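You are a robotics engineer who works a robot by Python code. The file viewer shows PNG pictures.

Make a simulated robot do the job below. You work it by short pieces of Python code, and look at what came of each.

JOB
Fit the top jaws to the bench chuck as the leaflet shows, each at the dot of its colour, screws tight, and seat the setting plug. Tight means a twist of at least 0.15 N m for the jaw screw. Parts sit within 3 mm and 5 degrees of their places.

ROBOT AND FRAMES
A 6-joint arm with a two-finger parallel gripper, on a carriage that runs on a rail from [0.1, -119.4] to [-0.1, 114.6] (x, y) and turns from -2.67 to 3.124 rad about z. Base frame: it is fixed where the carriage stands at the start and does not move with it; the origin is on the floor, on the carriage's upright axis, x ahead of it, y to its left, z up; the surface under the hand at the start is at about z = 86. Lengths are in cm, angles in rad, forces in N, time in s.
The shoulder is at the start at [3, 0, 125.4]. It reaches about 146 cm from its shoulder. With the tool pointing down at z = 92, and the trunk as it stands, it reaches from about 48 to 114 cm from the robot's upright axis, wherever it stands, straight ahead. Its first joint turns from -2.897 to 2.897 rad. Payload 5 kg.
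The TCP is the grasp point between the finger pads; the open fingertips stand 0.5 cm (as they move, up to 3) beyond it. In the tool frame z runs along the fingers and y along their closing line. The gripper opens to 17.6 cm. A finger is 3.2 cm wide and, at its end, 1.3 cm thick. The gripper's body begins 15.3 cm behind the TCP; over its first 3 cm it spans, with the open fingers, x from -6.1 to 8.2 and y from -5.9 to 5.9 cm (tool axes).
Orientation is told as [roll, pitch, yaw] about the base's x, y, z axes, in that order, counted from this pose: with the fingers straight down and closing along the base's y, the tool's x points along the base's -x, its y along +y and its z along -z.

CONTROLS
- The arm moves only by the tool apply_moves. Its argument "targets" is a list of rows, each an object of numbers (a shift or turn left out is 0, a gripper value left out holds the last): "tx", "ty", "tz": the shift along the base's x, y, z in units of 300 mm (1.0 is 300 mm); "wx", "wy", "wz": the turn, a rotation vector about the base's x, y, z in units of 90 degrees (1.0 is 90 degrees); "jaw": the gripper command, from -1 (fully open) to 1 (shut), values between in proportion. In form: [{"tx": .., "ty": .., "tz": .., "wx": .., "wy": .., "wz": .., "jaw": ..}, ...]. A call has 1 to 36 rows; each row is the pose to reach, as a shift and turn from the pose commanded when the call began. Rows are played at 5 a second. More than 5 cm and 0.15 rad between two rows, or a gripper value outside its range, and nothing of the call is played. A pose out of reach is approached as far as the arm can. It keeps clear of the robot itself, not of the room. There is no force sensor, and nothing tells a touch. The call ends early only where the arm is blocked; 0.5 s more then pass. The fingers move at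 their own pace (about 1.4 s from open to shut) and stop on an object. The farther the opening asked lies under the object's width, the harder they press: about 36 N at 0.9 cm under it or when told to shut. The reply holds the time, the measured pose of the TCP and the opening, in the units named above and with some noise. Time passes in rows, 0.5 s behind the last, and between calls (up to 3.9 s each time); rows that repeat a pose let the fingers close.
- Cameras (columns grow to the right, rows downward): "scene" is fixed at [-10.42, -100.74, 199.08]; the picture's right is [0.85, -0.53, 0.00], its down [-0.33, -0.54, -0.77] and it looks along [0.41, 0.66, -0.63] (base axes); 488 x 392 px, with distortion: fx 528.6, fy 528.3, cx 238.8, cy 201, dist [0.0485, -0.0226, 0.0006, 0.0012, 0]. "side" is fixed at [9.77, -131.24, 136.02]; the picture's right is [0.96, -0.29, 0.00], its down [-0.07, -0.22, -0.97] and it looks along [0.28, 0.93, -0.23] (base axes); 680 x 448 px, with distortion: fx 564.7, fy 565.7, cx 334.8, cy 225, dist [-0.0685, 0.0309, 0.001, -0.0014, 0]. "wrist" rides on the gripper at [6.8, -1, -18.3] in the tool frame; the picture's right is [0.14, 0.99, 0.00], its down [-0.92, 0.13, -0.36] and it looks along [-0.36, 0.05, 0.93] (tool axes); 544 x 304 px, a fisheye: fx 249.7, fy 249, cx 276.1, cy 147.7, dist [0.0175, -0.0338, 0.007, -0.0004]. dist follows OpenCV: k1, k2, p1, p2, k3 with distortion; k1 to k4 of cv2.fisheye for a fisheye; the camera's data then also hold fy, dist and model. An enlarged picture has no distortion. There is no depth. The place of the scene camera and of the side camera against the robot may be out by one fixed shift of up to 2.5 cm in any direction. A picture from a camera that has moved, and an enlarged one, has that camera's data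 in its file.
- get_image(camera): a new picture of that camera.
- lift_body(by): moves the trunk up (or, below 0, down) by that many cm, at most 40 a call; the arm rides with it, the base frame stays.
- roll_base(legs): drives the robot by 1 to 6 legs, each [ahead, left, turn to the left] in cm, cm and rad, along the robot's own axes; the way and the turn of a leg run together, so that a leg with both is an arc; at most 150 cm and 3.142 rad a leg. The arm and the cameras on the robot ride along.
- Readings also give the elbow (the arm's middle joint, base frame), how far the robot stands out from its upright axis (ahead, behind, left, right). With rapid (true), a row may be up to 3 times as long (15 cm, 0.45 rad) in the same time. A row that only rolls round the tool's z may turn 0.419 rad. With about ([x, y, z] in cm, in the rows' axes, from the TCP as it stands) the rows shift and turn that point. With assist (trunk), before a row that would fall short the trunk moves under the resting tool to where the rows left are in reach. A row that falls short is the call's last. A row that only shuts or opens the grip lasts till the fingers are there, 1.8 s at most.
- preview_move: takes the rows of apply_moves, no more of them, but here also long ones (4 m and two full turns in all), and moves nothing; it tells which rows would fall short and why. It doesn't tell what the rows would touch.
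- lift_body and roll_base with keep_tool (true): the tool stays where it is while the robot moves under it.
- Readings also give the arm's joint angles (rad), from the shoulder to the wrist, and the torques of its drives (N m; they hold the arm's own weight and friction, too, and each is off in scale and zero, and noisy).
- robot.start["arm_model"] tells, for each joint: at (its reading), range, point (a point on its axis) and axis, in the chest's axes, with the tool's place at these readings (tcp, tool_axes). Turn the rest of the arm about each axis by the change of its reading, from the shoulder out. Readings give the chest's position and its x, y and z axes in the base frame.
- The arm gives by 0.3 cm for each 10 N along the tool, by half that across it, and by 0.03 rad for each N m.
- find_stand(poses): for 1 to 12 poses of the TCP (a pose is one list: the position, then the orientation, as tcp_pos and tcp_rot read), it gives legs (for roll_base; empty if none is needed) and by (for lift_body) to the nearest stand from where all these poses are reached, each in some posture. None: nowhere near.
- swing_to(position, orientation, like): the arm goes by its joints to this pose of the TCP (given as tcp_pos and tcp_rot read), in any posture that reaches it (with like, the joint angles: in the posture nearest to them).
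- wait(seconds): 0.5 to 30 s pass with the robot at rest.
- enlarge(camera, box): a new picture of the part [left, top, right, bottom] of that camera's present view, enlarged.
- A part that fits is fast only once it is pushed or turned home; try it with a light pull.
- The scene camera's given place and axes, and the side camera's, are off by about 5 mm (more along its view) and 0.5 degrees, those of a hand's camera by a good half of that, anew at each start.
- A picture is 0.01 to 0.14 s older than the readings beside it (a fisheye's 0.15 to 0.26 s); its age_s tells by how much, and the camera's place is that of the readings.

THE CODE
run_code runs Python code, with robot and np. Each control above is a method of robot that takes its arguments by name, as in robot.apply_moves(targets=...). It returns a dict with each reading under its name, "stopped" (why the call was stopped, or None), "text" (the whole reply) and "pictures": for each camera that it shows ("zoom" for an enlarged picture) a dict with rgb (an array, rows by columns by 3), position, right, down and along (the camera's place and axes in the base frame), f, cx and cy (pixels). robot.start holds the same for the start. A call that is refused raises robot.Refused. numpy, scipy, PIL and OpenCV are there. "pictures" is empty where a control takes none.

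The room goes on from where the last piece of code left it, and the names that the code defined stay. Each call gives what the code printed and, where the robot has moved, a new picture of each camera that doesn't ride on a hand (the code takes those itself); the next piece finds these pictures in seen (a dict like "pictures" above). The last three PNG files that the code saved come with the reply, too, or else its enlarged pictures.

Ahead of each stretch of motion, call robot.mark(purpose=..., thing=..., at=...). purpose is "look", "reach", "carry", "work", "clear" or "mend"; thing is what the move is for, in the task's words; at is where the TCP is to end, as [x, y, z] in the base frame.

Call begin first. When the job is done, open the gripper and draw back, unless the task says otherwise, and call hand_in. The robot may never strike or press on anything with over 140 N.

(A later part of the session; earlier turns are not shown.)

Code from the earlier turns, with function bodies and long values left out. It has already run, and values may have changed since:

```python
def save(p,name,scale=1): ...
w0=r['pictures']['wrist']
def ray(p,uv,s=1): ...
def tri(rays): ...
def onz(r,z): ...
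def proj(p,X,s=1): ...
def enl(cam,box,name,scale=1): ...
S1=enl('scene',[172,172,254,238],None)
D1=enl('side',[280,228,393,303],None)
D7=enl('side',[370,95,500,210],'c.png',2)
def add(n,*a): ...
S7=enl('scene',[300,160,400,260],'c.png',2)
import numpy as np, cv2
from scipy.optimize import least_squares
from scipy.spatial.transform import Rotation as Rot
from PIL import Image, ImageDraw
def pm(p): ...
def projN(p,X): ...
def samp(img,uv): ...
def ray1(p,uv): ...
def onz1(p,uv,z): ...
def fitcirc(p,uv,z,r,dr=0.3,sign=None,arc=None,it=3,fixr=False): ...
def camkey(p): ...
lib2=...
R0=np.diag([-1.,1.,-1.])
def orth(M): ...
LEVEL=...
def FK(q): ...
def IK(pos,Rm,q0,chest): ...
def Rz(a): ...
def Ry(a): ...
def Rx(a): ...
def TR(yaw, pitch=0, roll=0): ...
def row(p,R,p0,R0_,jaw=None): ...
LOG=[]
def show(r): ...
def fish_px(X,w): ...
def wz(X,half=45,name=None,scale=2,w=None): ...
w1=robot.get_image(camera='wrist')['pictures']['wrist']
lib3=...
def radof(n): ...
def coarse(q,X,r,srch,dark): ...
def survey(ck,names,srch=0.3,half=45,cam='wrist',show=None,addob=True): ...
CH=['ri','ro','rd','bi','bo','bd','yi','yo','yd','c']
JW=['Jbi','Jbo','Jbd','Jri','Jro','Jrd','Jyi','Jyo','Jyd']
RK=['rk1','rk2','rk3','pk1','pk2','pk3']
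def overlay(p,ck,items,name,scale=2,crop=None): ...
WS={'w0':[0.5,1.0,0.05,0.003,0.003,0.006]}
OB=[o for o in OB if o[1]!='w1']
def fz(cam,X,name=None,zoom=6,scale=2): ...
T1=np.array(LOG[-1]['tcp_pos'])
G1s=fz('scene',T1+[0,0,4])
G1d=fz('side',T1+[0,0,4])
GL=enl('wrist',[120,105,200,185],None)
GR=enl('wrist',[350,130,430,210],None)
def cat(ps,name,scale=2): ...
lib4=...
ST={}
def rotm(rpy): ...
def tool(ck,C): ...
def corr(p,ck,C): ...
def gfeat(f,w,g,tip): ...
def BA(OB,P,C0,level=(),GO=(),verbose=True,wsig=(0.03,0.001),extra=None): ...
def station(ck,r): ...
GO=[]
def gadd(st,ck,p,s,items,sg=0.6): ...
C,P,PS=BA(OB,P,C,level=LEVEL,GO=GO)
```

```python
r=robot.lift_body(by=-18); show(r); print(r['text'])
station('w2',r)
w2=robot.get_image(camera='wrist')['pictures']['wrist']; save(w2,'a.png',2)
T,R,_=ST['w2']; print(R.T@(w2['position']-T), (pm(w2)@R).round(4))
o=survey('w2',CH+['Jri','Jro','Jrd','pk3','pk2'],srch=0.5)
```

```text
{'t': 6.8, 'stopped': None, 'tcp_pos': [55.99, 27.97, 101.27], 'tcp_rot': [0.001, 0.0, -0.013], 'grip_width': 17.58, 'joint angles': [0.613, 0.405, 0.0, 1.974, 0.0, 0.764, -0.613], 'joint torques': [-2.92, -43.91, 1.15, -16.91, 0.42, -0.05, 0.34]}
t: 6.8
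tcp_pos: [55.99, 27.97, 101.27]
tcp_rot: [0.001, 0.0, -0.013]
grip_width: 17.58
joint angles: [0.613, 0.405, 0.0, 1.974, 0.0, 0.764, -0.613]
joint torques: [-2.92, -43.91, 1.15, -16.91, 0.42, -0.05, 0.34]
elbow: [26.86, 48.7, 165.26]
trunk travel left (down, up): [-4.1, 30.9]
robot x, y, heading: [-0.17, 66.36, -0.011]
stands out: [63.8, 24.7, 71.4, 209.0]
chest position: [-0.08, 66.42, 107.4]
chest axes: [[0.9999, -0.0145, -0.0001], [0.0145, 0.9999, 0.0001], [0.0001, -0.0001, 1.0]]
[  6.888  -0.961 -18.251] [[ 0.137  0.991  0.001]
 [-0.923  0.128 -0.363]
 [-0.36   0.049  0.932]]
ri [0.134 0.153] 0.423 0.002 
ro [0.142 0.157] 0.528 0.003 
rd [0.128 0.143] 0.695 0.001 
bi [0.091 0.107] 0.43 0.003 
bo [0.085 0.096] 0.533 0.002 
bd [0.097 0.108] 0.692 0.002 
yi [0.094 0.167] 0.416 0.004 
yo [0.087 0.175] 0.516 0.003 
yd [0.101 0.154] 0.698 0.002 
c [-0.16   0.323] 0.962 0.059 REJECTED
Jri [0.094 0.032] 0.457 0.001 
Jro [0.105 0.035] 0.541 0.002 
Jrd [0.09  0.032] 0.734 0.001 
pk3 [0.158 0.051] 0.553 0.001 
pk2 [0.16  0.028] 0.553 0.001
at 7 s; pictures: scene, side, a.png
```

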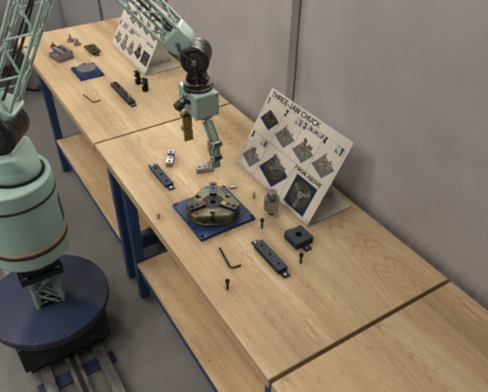

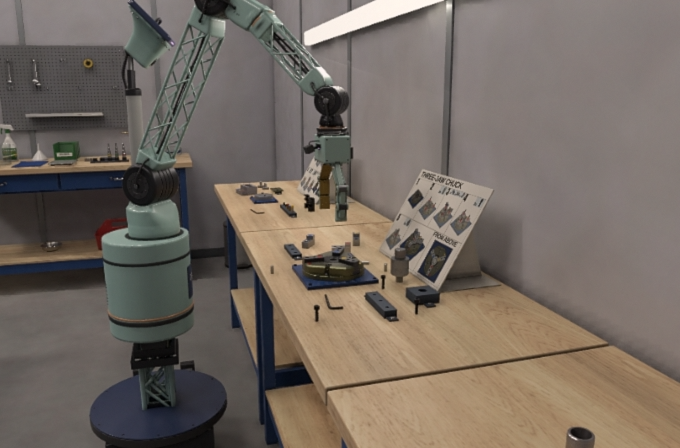

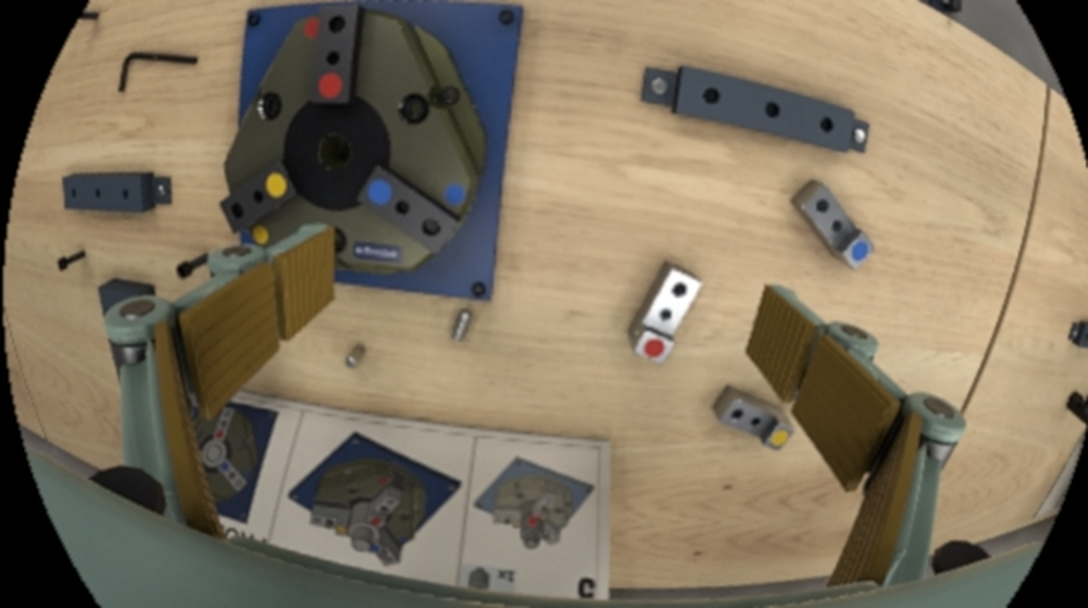

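```python
o=survey('w2',['Jbi','Jbo','Jbd','Jyi','Jyo','Jyd','rk1','rk2','rk3','pk1'],srch=0.4)
gadd('w2','w2',enl('wrist',[120,105,200,185],None),1.5,[(('pad',-1,1),(510,144)),(('pad',-1,-1),(520,453))],sg=1.5)
C,P,PS=BA(OB,P,C,level=LEVEL,GO=GO,wsig=(0.05,0.001))
for n in ['ro','bo','yo','c','pinA','pinA_b','pinB','Jbd','s3']: print(n,P[n],PS[n])
WpC=wz([65,22.5,86.6],25); save(WpC,'a.png',2)
WpB=wz(P['pinB'],25); overlay(WpB,'w2',[(P['pinB'],.4),(P['pinB_b'],.5)],'b.png')
G2d=fz('side',ST['w2'][0]+[0,0,4],'c.png')
```

```text
Jbi [ 0.144 -0.021] 0.441 0.005 
Jbo [ 0.138 -0.014] 0.527 0.005 
Jbd [ 0.123 -0.033] 0.734 0.002 
pk1 [0.162 0.001] 0.552 0.002 
Jyi [ 0.093 -0.017] 0.437 0.003 
Jyo [ 0.077 -0.013] 0.522 0.003 
Jyd [ 0.07  -0.026] 0.743 0.002 
rk1 [0.041 0.219] 0.396 0.002 
rk2 [0.04  0.247] 0.399 0.002 
rk3 [0.03 0.28] 0.396 0.003 
shift [ 0.1265 -1.285   0.1588] +- [0.4173 0.5471 0.3851]
scene [ 0.1494  0.0307 -0.1413  0.0008 -0.0017  0.0017] +- [0.3513 0.3505 0.3637 0.0006 0.001  0.0009]
side [-0.1351 -0.1673  0.1593 -0.0038  0.0062 -0.0001] +- [0.3507 0.3552 0.3595 0.0005 0.0012 0.0006]
mount [ 0.2451 -0.18    0.4046 -0.0007  0.0006  0.0005] +- [0.0263 0.0293 0.0712 0.001  0.0009 0.0009]
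g [1.582  1.7447 1.8747 4.5208 9.529  0.066 ] +- [0.0136 0.0258 0.0406 0.0309 0.0384 0.033 ]
w0 [-0.0313 -0.0366  0.0245  0.0005 -0.0029 -0.0007] +- [0.0895 0.1975 0.0425 0.0008 0.0009 0.0008]
w1 [ 0.062   0.0383 -0.0518 -0.0007  0.0003 -0.0006] +- [0.0426 0.0384 0.0415 0.0006 0.0007 0.0007]
w2 [-0.0621 -0.0366  0.0247 -0.0002  0.0004  0.0005] +- [0.0426 0.0384 0.045  0.0006 0.0008 0.0007]
tipw0 [0.4381 0.026 ] +- [0.047  0.0291]
tipw1 [ 0.5266 -0.0057] +- [0.043  0.0264]
tipw2 [ 0.5135 -0.0081] +- [0.0492 0.0287]
scene n 43 rms 0.35 []
side n 43 rms 0.56 [('Jbi', [2.7, -0.2]), ('Jyi', [2.9, 0.4])]
w0 n 22 rms 0.56 []
w1 n 25 rms 0.33 []
w2 n 24 rms 0.39 []
grip rms 1.01 [('w0', 'side', ('h2', -1), [-2.1, -0.3]), ('w0', 'side', ('h1', -1), [2.0, 0.3]), ('w0', 'scene', ('h2', 1), [2.0, 2.4]), ('w0', 'scene', ('h1', 1), [0.5, -2.0])]
ro [44.811 14.636 92.022] [0.059 0.059 0.087]
bo [56.192 21.241 92.024] [0.048 0.046 0.087]
yo [56.213  8.078 92.023] [0.054 0.071 0.087]
c [52.403 14.628 90.849] [0.051 0.057 0.091]
pinA [36.052 21.684 88.251] [0.077 0.086 0.103]
pinA_b [36.045 21.702 85.964] [0.08  0.1   0.111]
pinB [68.212 14.471 88.248] [0.077 0.09  0.104]
Jbd [54.448 49.835 89.334] [0.054 0.082 0.093]
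s3 [ 63.119 -18.573  89.697] [0.088 0.151 0.1  ]
at 7 s; pictures: a.png, b.png, c.png
```

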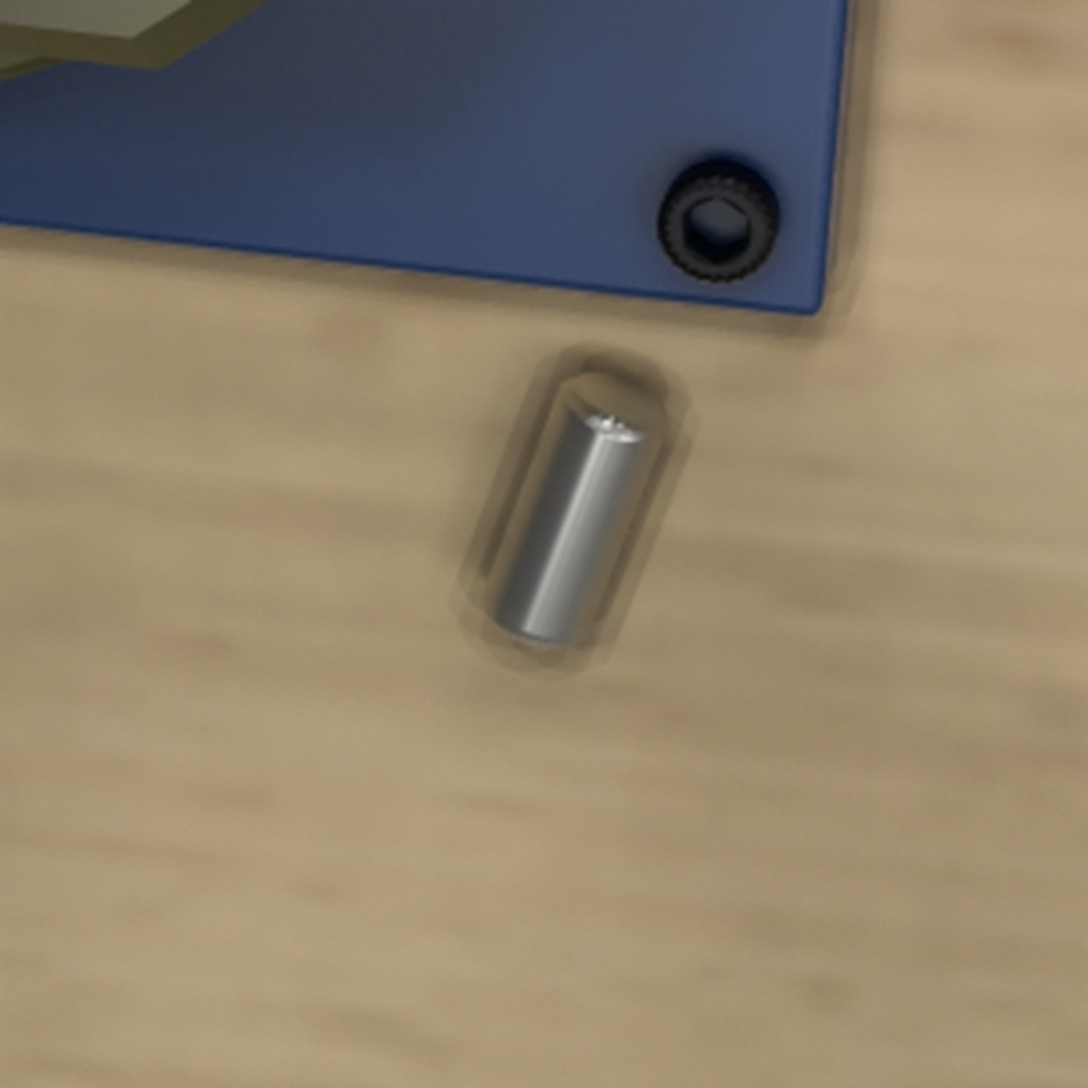

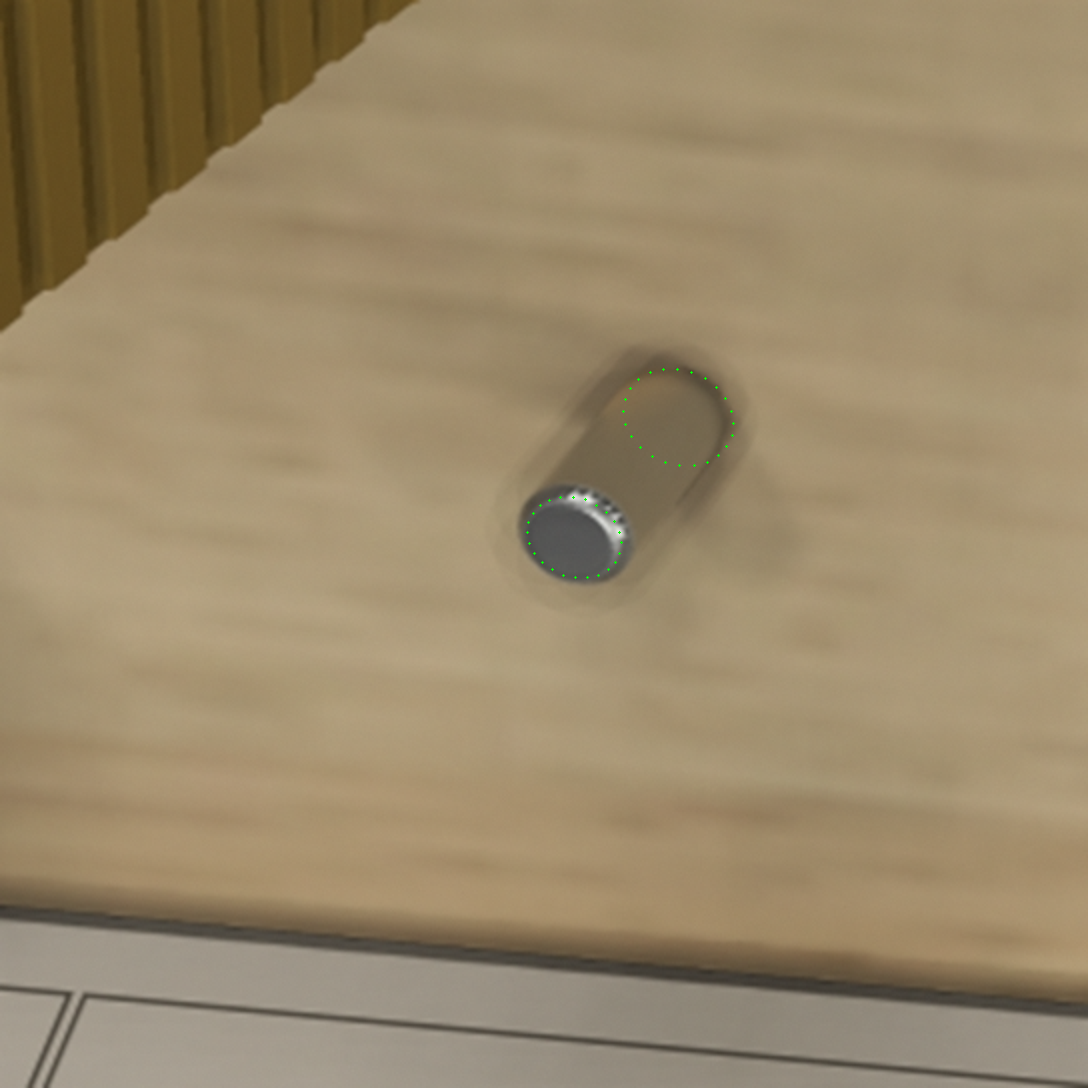

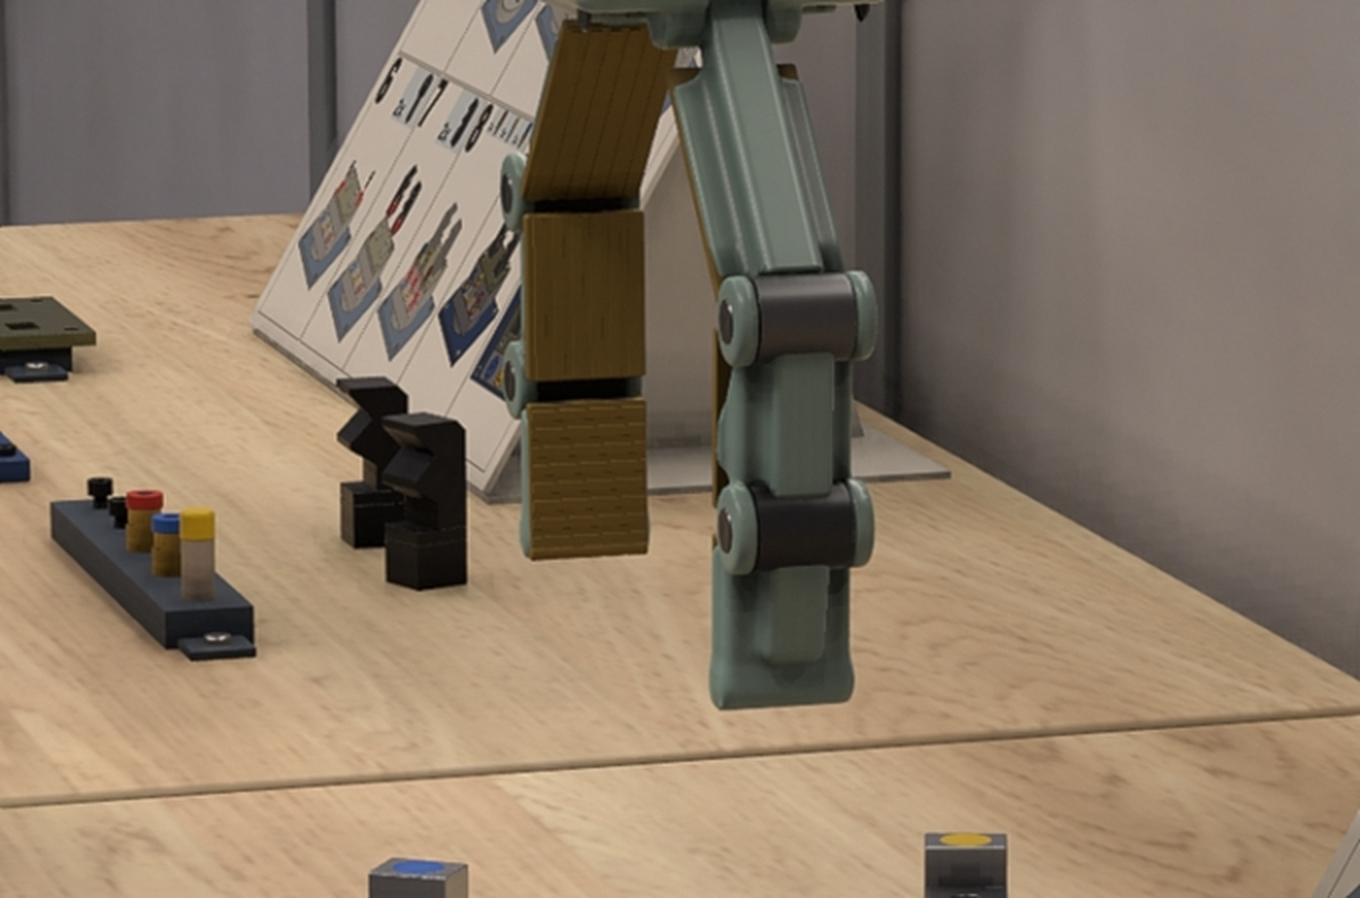

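```python
lib5=r'''
from scipy.spatial.transform import Slerp
def jw(w): return float(np.clip(1-2*w/17.58,-1,1))
def plan(wps,smooth=2.0):
    """wps: dicts with p, R, w (opening), v (cm/row), om (rad/row), n (rows at least)"""
    p=CMD['p'].copy(); R=CMD['R'].copy(); w=CMD['w']; ts=[0.]; ps=[p]; Rs=[R]; ws=[w]
    for k in wps:
        p2=np.array(k.get('p',p),float); R2=k.get('R',R); w2=k.get('w',w)
        dt=max(np.linalg.norm(p2-p)/k.get('v',3.8),Rot.from_matrix(R2@R.T).magnitude()/k.get('om',0.135),k.get('n',0.3))
        ts.append(ts[-1]+dt); ps.append(p2); Rs.append(R2); ws.append(w2); p,R,w=p2,R2,w2
    ts=np.array(ts); ps=np.array(ps); n=int(np.ceil(ts[-1]+smooth-1e-6)); sc=(ts[-1]+smooth)/n
    sl=Slerp(ts,Rot.from_matrix(np.array(Rs))); out=[]
    for i in range(1,n+1):
        tt=np.clip(i*sc-np.linspace(0,smooth,9),0,ts[-1])
        out.append((np.array([np.interp(tt,ts,ps[:,j]).mean() for j in range(3)]),sl(tt).mean().as_matrix(),float(np.interp(tt,ts,ws).mean())))
    out[-1]=(ps[-1],Rs[-1],ws[-1])
    return out
def rows_of(path):
    return [row(p,R,CMD['p'],CMD['R'],jw(w)) for p,R,w in path]
def play(path,quiet=False,**kw):
    r=None
    while path:
        part,path=path[:36],path[36:]
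        r=robot.apply_moves(targets=rows_of(part),**kw)
        CMD.update(p=part[-1][0].copy(),R=part[-1][1].copy(),w=part[-1][2]); LOG.append(r); r['cmd']=dict(CMD)
        dp=np.array(r['tcp_pos'])-CMD['p']; dr=Rot.from_matrix(rotm(r['tcp_rot'])@CMD['R'].T).as_rotvec()
        if not quiet or r['stopped']: print('t',r['t'],'stop',r['stopped'],'cmd',CMD['p'].round(2),'err',dp.round(2),dr.round(3),'w',r['grip_width'],'q',np.round(r['joint angles'],2),'tq',r['joint torques'])
        if r['stopped']: print(r['text']); raise RuntimeError('stopped')
    return r
def mv(*wps,smooth=2.0,**kw): return play(plan(wps,smooth),**kw)
def grip(w,**kw): return play([(CMD['p'],CMD['R'],w)],**kw)
def prev(*wps,smooth=2.0):
    path=plan(wps,smooth); st=max(1,int(np.ceil(len(path)/36))); pp=path[::-1][::st][::-1]
    print(len(path),'rows:',robot.preview_move(targets=rows_of(pp))['text'])
'''
open('lib5.py','w').write(lib5); exec(lib5)
T,R=tool('w2',C); CMD=dict(p=T.copy(),R=Rz(-0.0128)@R0,w=17.58); print(CMD)
robot.mark(purpose='reach',thing='first pin',at=[36.05,21.69,90.2])
wp=[dict(p=[38.5,22.4,98.5],R=TR(0),w=2.6),dict(p=[36.05,21.69,96]),dict(p=[36.05,21.69,92.6],v=2)]
prev(*wp); r=mv(*wp); station('w3',r)
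w3=robot.get_image(camera='wrist')['pictures']['wrist']; save(w3,'a.png',2)
T,R,_=ST['w3']; print(R.T@(w3['position']-T), (pm(w3)@R).round(4))
```

```text
{'p': array([ 55.928,  27.933, 101.295]), 'R': array([[-1.   ,  0.013,  0.   ],
       [ 0.013,  1.   ,  0.   ],
       [ 0.   ,  0.   , -1.   ]]), 'w': 17.58}
10 rows: every row is in reach
t 9.2 stop None cmd [36.05 21.69 92.6 ] err [-0.02  0.   -0.16] [ 0.002 -0.001 -0.004] w 2.74 q [ 0.92  0.41  0.    2.25  0.    0.48 -0.93] tq [-3.33, -42.99, 1.19, -13.74, 0.3, -0.07, -0.04]
[  6.847  -1.121 -18.339] [[ 0.14   0.99   0.002]
 [-0.924  0.131 -0.36 ]
 [-0.357  0.049  0.933]]
at 9 s; pictures: scene, side, a.png
```

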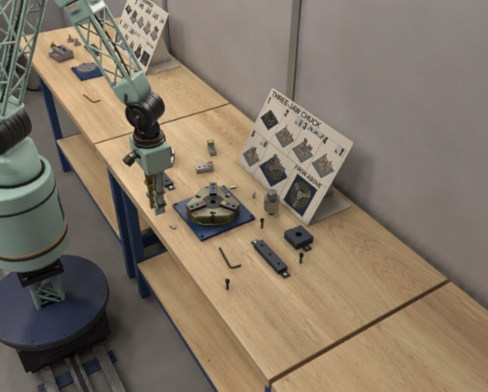

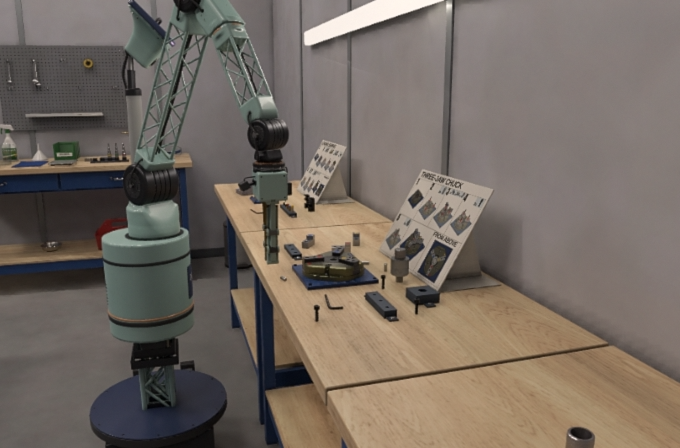

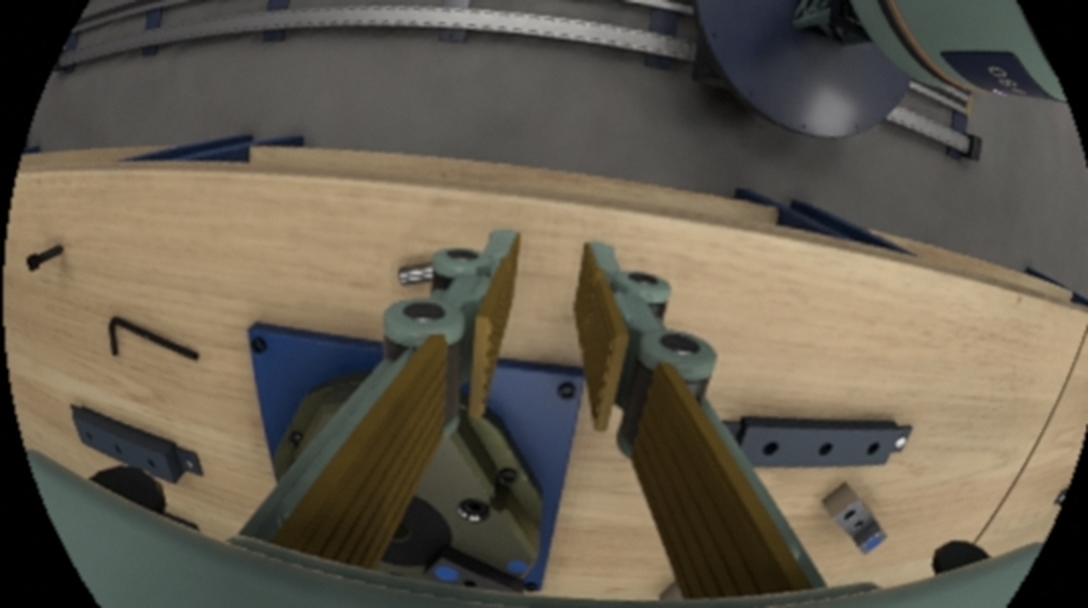

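```python
print(r['text'])
G3d=fz('side',[37,18,90],'a.png'); G3s=fz('scene',[37,18,90],'b.png')
W3=wz([38,14,86.5],35,'c.png')
```

```text
t: 9.2
tcp_pos: [36.03, 21.69, 92.44]
tcp_rot: [0.002, -0.001, -0.004]
grip_width: 2.74
joint angles: [0.918, 0.407, 0.0, 2.253, 0.0, 0.483, -0.93]
joint torques: [-3.33, -42.99, 1.19, -13.74, 0.3, -0.07, -0.04]
elbow: [20.79, 42.16, 165.37]
joints allow a turn about the tool's z of: [3.84, -2.094]
trunk travel left (down, up): [-4.1, 30.9]
robot x, y, heading: [-0.17, 66.36, -0.011]
stands out: [43.8, 24.7, 71.4, 209.0]
chest position: [-0.07, 66.42, 107.39]
chest axes: [[0.9999, -0.0145, -0.0001], [0.0145, 0.9999, 0.0001], [0.0001, -0.0001, 1.0]]
at 9 s; pictures: a.png, b.png, c.png
```

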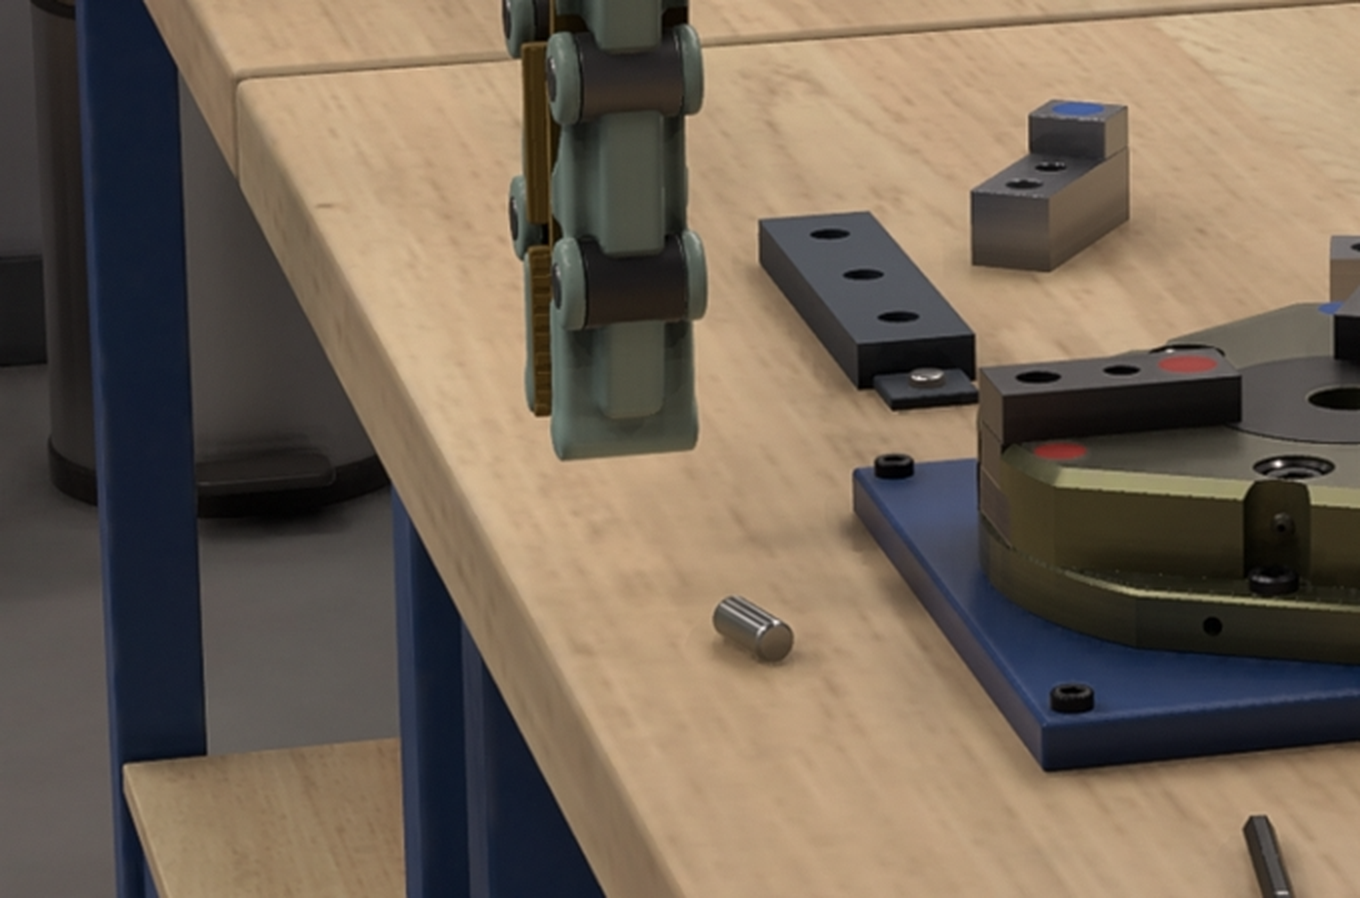

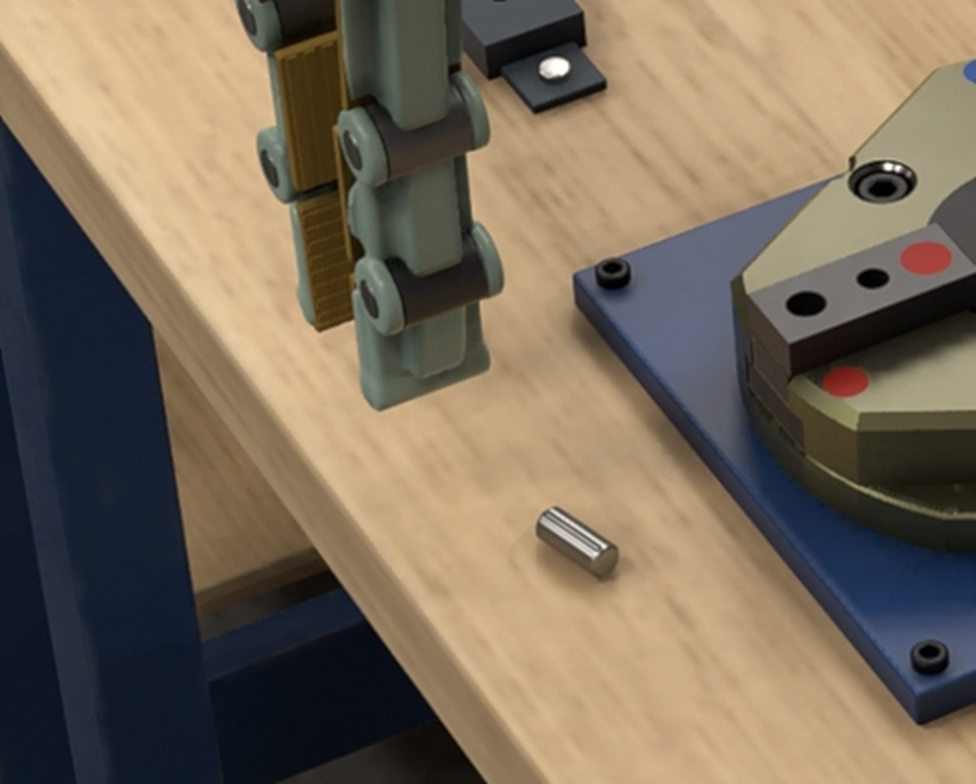

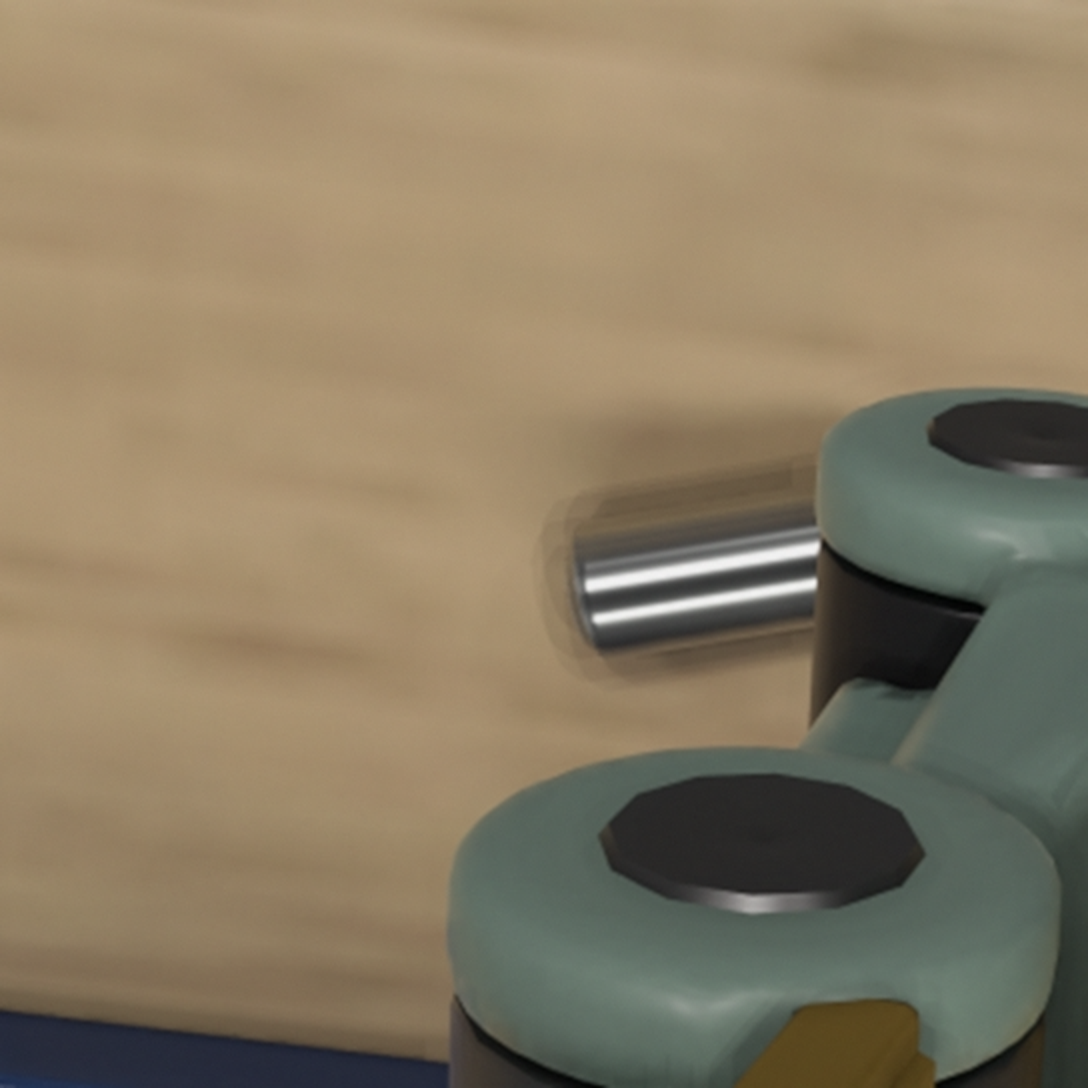

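```python
gadd('w3','side',G3d,2,[(('h1',1),(516,215)),(('h2',-1),(553,77)),(('h1',-1),(557,283)),(('pad',1,1),(538,416))])
gadd('w3','scene',G3s,2,[(('h1',1),(268,165)),(('h2',-1),(351,149)),(('h1',-1),(370,297)),(('pad',1,1),(319,331))])
o=survey('w3',['bd','bi','pk1','pk2','pk3','Jbo','Jbi','Jbd','rk1','rk2','rk3'],srch=0.4)
C,P,PS=BA(OB,P,C,level=LEVEL,GO=GO,wsig=(0.06,0.0012))
print(tool('w3',C)[0],Rot.from_matrix(tool('w3',C)[1]@R0.T).as_rotvec())
for n in ['ro','bo','yo','c','pinA','pinA_b','pinB']: print(n,P[n],PS[n])
overlay(G3d,'side',[(P['pinA'],.5),(P['pinA_b'],.5)],'a.png')
save(fz('scene',[58,0,88],zoom=2.5),'b.png',2)
```

```text
bd [ 0.094 -0.145] 0.7 0.001 
bi [ 0.08  -0.147] 0.419 0.005 
pk1 [-0.027 -0.236] 0.548 0.004 
pk2 [-0.015 -0.215] 0.55 0.003 
Jbo [-0.071 -0.247] 0.518 0.008 
Jbi [-0.083 -0.262] 0.431 0.009 
Jbd [-0.103 -0.278] 0.739 0.003 
pk3 [ 0.006 -0.19 ] 0.554 0.002 
rk1 [ 0.16  -0.281] 0.402 0.002 
rk2 [ 0.178 -0.298] 0.4 0.002 
rk3 [ 0.201 -0.334] 0.406 0.003 
shift [ 0.3498 -1.2939  0.2269] +- [0.3948 0.4536 0.3719]
scene [ 0.18    0.0557 -0.1329  0.0017 -0.0007  0.0022] +- [0.351  0.3509 0.356  0.0006 0.001  0.0008]
side [-0.1403 -0.1939  0.1586 -0.0033  0.0074 -0.0001] +- [0.3511 0.3529 0.3539 0.0005 0.0011 0.0006]
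mount [ 0.2304 -0.2013  0.4269 -0.0001 -0.0006  0.0012] +- [0.0255 0.0283 0.0594 0.001  0.0009 0.0008]
g [1.5788 1.7034 1.8874 4.5242 9.5214 0.0481] +- [0.0127 0.0207 0.0318 0.0276 0.0323 0.0278]
w0 [ 0.0516 -0.0077  0.0388 -0.001  -0.0027 -0.0007] +- [0.0831 0.1351 0.0437 0.0008 0.0009 0.0008]
w1 [ 0.049  -0.0052 -0.0687 -0.0014 -0.0002 -0.0002] +- [0.0413 0.0407 0.0428 0.0007 0.0007 0.0007]
w2 [-0.0511 -0.0779  0.0208 -0.0009  0.0006  0.0009] +- [0.0397 0.0406 0.0352 0.0007 0.0008 0.0007]
w3 [ 0.0003  0.0888 -0.0118  0.0024  0.0003 -0.0002] +- [0.0453 0.0438 0.0443 0.0007 0.001  0.0007]
tipw0 [0.444 0.03 ] +- [0.0465 0.0296]
tipw1 [ 0.5154 -0.0075] +- [0.0423 0.0262]
tipw2 [ 0.5201 -0.0092] +- [0.0491 0.0287]
tipw3 [ 2.913  -0.0749] +- [0.052 0.066]
scene n 43 rms 0.41 []
side n 43 rms 0.58 [('Jbi', [2.6, 0.1]), ('Jyi', [2.8, 0.2])]
w0 n 22 rms 0.66 []
w1 n 25 rms 0.34 []
w2 n 24 rms 0.4 []
w3 n 11 rms 0.47 []
grip rms 1.01 [('w0', 'side', ('h2', -1), [-2.1, -0.4]), ('w0', 'side', ('h1', -1), [2.2, -0.2]), ('w0', 'scene', ('h2', 1), [2.0, 2.1]), ('w0', 'scene', ('h1', 1), [0.6, -2.5]), ('w3', 'scene', ('h2', -1), [-0.9, -2.1])]
[36.03  21.779 92.428] [ 0.004 -0.001 -0.004]
ro [44.846 14.605 92.021] [0.044 0.049 0.067]
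bo [56.207 21.216 92.022] [0.045 0.044 0.067]
yo [56.247  8.068 92.021] [0.049 0.056 0.067]
c [52.43  14.607 90.847] [0.045 0.049 0.069]
pinA [36.079 21.652 88.239] [0.053 0.083 0.081]
pinA_b [36.068 21.673 85.959] [0.057 0.097 0.087]
pinB [68.235 14.474 88.236] [0.073 0.085 0.083]
at 9 s; pictures: a.png, b.png
```

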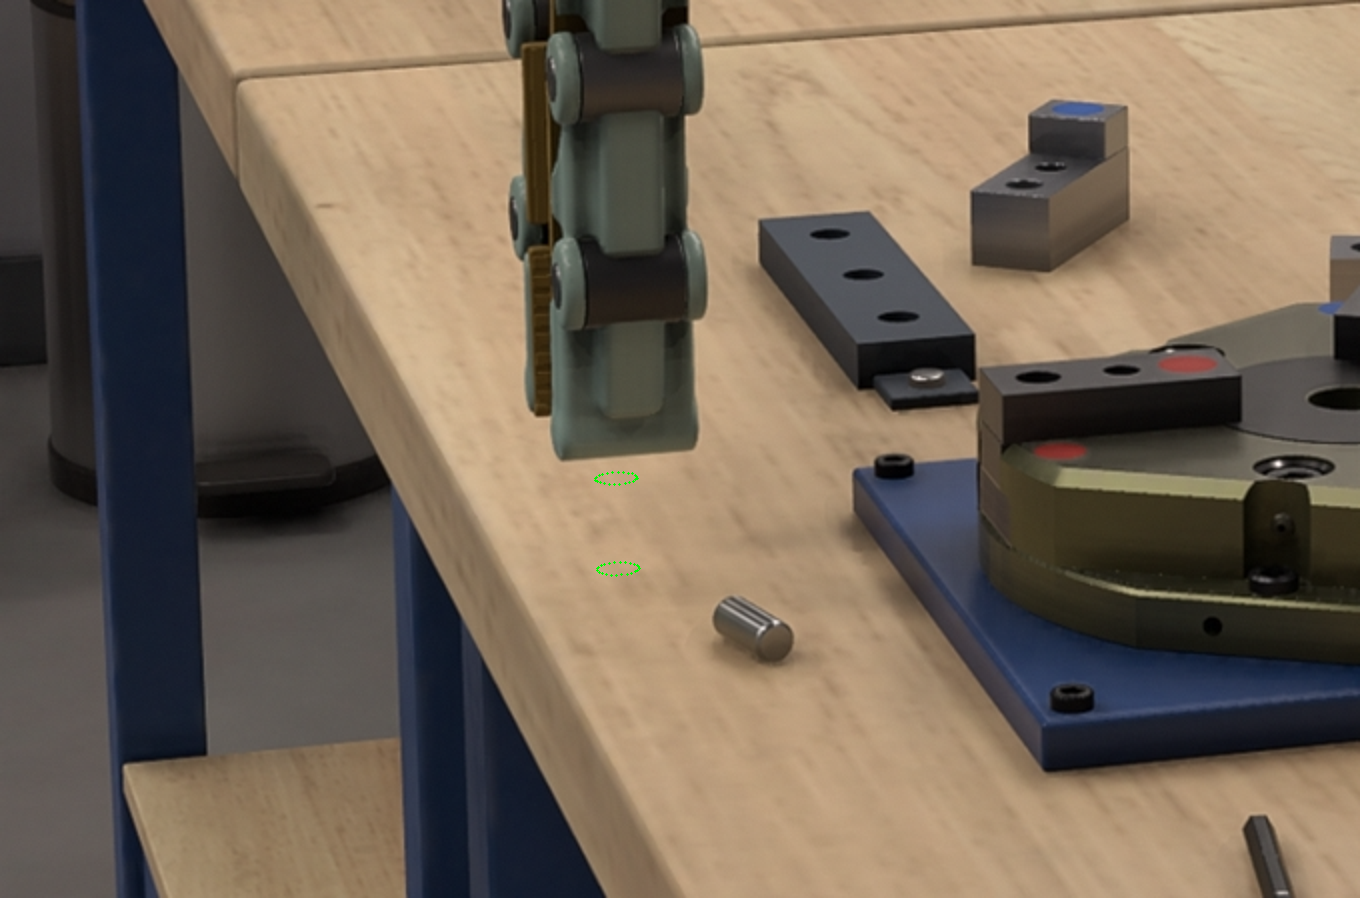

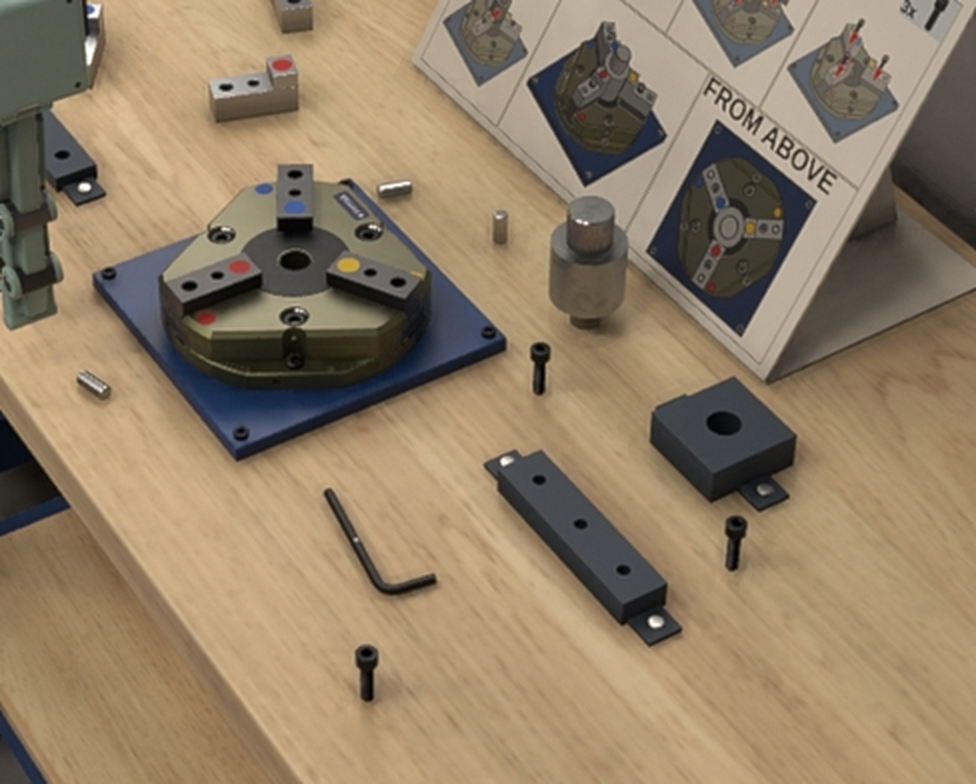

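```python
print(r['pictures'].keys(), {k:v.get('age_s') for k,v in r['pictures'].items()})
for rr in rows_of(plan([dict(p=CMD['p'])])): pass
save_cmd=dict(CMD); CMD.update(p=np.array([55.928,27.933,101.295]),R=Rz(-0.0128)@R0,w=17.58)
for p,R,w in plan(wp): print(p,round(w,2))
CMD.update(save_cmd)
if r['pictures']:
    k=list(r['pictures'])
    for kk,nm in zip(k,['a.png','b.png','c.png']): save(r['pictures'][kk],nm,2)
```

```text
dict_keys([]) {}
[ 55.012  27.642 101.148] 16.79
[ 52.661  26.896 100.771] 14.77
[ 49.296  25.828 100.231] 11.88
[45.892 24.747 99.686] 8.95
[42.488 23.666 99.14 ] 6.03
[39.284 22.664 98.166] 3.73
[37.018 21.973 96.495] 2.67
[36.108 21.707 94.44 ] 2.6
[36.05  21.69  93.112] 2.6
[36.05 21.69 92.6 ] 2.6
at 9 s; pictures: none, as the robot has not moved
```

```python
def cyl(c,a,L,r,q):
    a=np.array(a,float); a/=np.linalg.norm(a); c=np.array(c,float)
    n=np.cross(a,c-q['position']); n/=np.linalg.norm(n); m=np.cross(a,n); th=np.linspace(0,2*np.pi,33)
    ring=r*(np.outer(np.cos(th),n)+np.outer(np.sin(th),m))
    return [list(c+a*L/2+ring),list(c-a*L/2+ring),[c+a*L/2+n*r,c-a*L/2+n*r],[c+a*L/2-n*r,c-a*L/2-n*r]]
def view(p,ck,X,half,items=(),size=520):
    """crop of picture p round the world point X (half width in cm) with thin overlays"""
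    q=corr(p,ck,C); u=projN(q,np.array(X,float)); hp=half*q['f']/((np.array(X)-q['position'])@q['along']); s=size/(2*hp)
    M=np.array([[s,0,size/2-s*u[0]],[0,s,size/2-s*u[1]]])
    im=cv2.warpAffine(p['rgb'].astype(np.uint8),M,(size,size),flags=cv2.INTER_CUBIC)
    for it in (items(q) if callable(items) else items):
        if isinstance(it,str): it=(P[it],radof(it))
        col=(255,0,255)
        if isinstance(it,tuple):
            th=np.linspace(0,2*np.pi,41); it=np.array(it[0])+it[1]*np.stack([np.cos(th),np.sin(th),0*th],1); col=(0,255,0)
        uu=projN(q,np.array(it,float))*s+M[:,2]
        cv2.polylines(im,[(uu*16).round().astype(np.int32)],False,col,1,cv2.LINE_AA,4)
    qq=dict(q); qq['f']=q['f']*s; qq['cx']=q['cx']*s+M[0,2]; qq['cy']=q['cy']*s+M[1,2]; qq['rgb']=im
    return qq
def cr(p,ck,uv,s=2): return ray(corr(p,ck,C),uv,s)
ZT=85.92
e1,er=tri([cr(G3d,'side',(773,641)),cr(G3s,'scene',(605,561))]); print(e1,er)
e2=onz(cr(G3s,'scene',(548,521)),e1[2]); print(e2,np.linalg.norm(e1-e2))
aA=(e1-e2)/np.linalg.norm(e1-e2); cA=e1-aA*1.2; print(cA,np.degrees(np.arctan2(aA[1],aA[0])))
cat([view(p,k,cA,2,lambda q:cyl(cA,aA,2.4,.49,q)) for p,k in((G3d,'side'),(G3s,'scene'),(W3,'w3'))],'a.png',1)
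f1=onz(cr(WpC,'w2',(613,404)),ZT+.5); f2=onz(cr(WpC,'w2',(540,612)),ZT+.5); print(f1,f2,np.linalg.norm(f1-f2))
aC=(f2-f1)/np.linalg.norm(f1-f2); cC=f1+aC*1.2; print(cC,np.degrees(np.arctan2(aC[1],aC[0])))
Cs=fz('scene',cC); Cd=fz('side',cC)
cat([view(p,k,cC,2,lambda q:cyl(cC,aC,2.4,.49,q)) for p,k in((Cd,'side'),(Cs,'scene'),(WpC,'w2'))],'b.png',1)
```

```text
[38.334 14.198 86.307] [0.03701489881320304, 0.03701489881321005]
[37.705 16.406 86.307] 2.2954262508881205
[38.005 15.353 86.307] -74.0951984877097
[63.674 22.858 86.42 ] [65.777 22.339 86.42 ] 2.165879620284565
[64.839 22.571 86.42 ] -13.866073997986053
at 9 s; pictures: a.png, b.png
```

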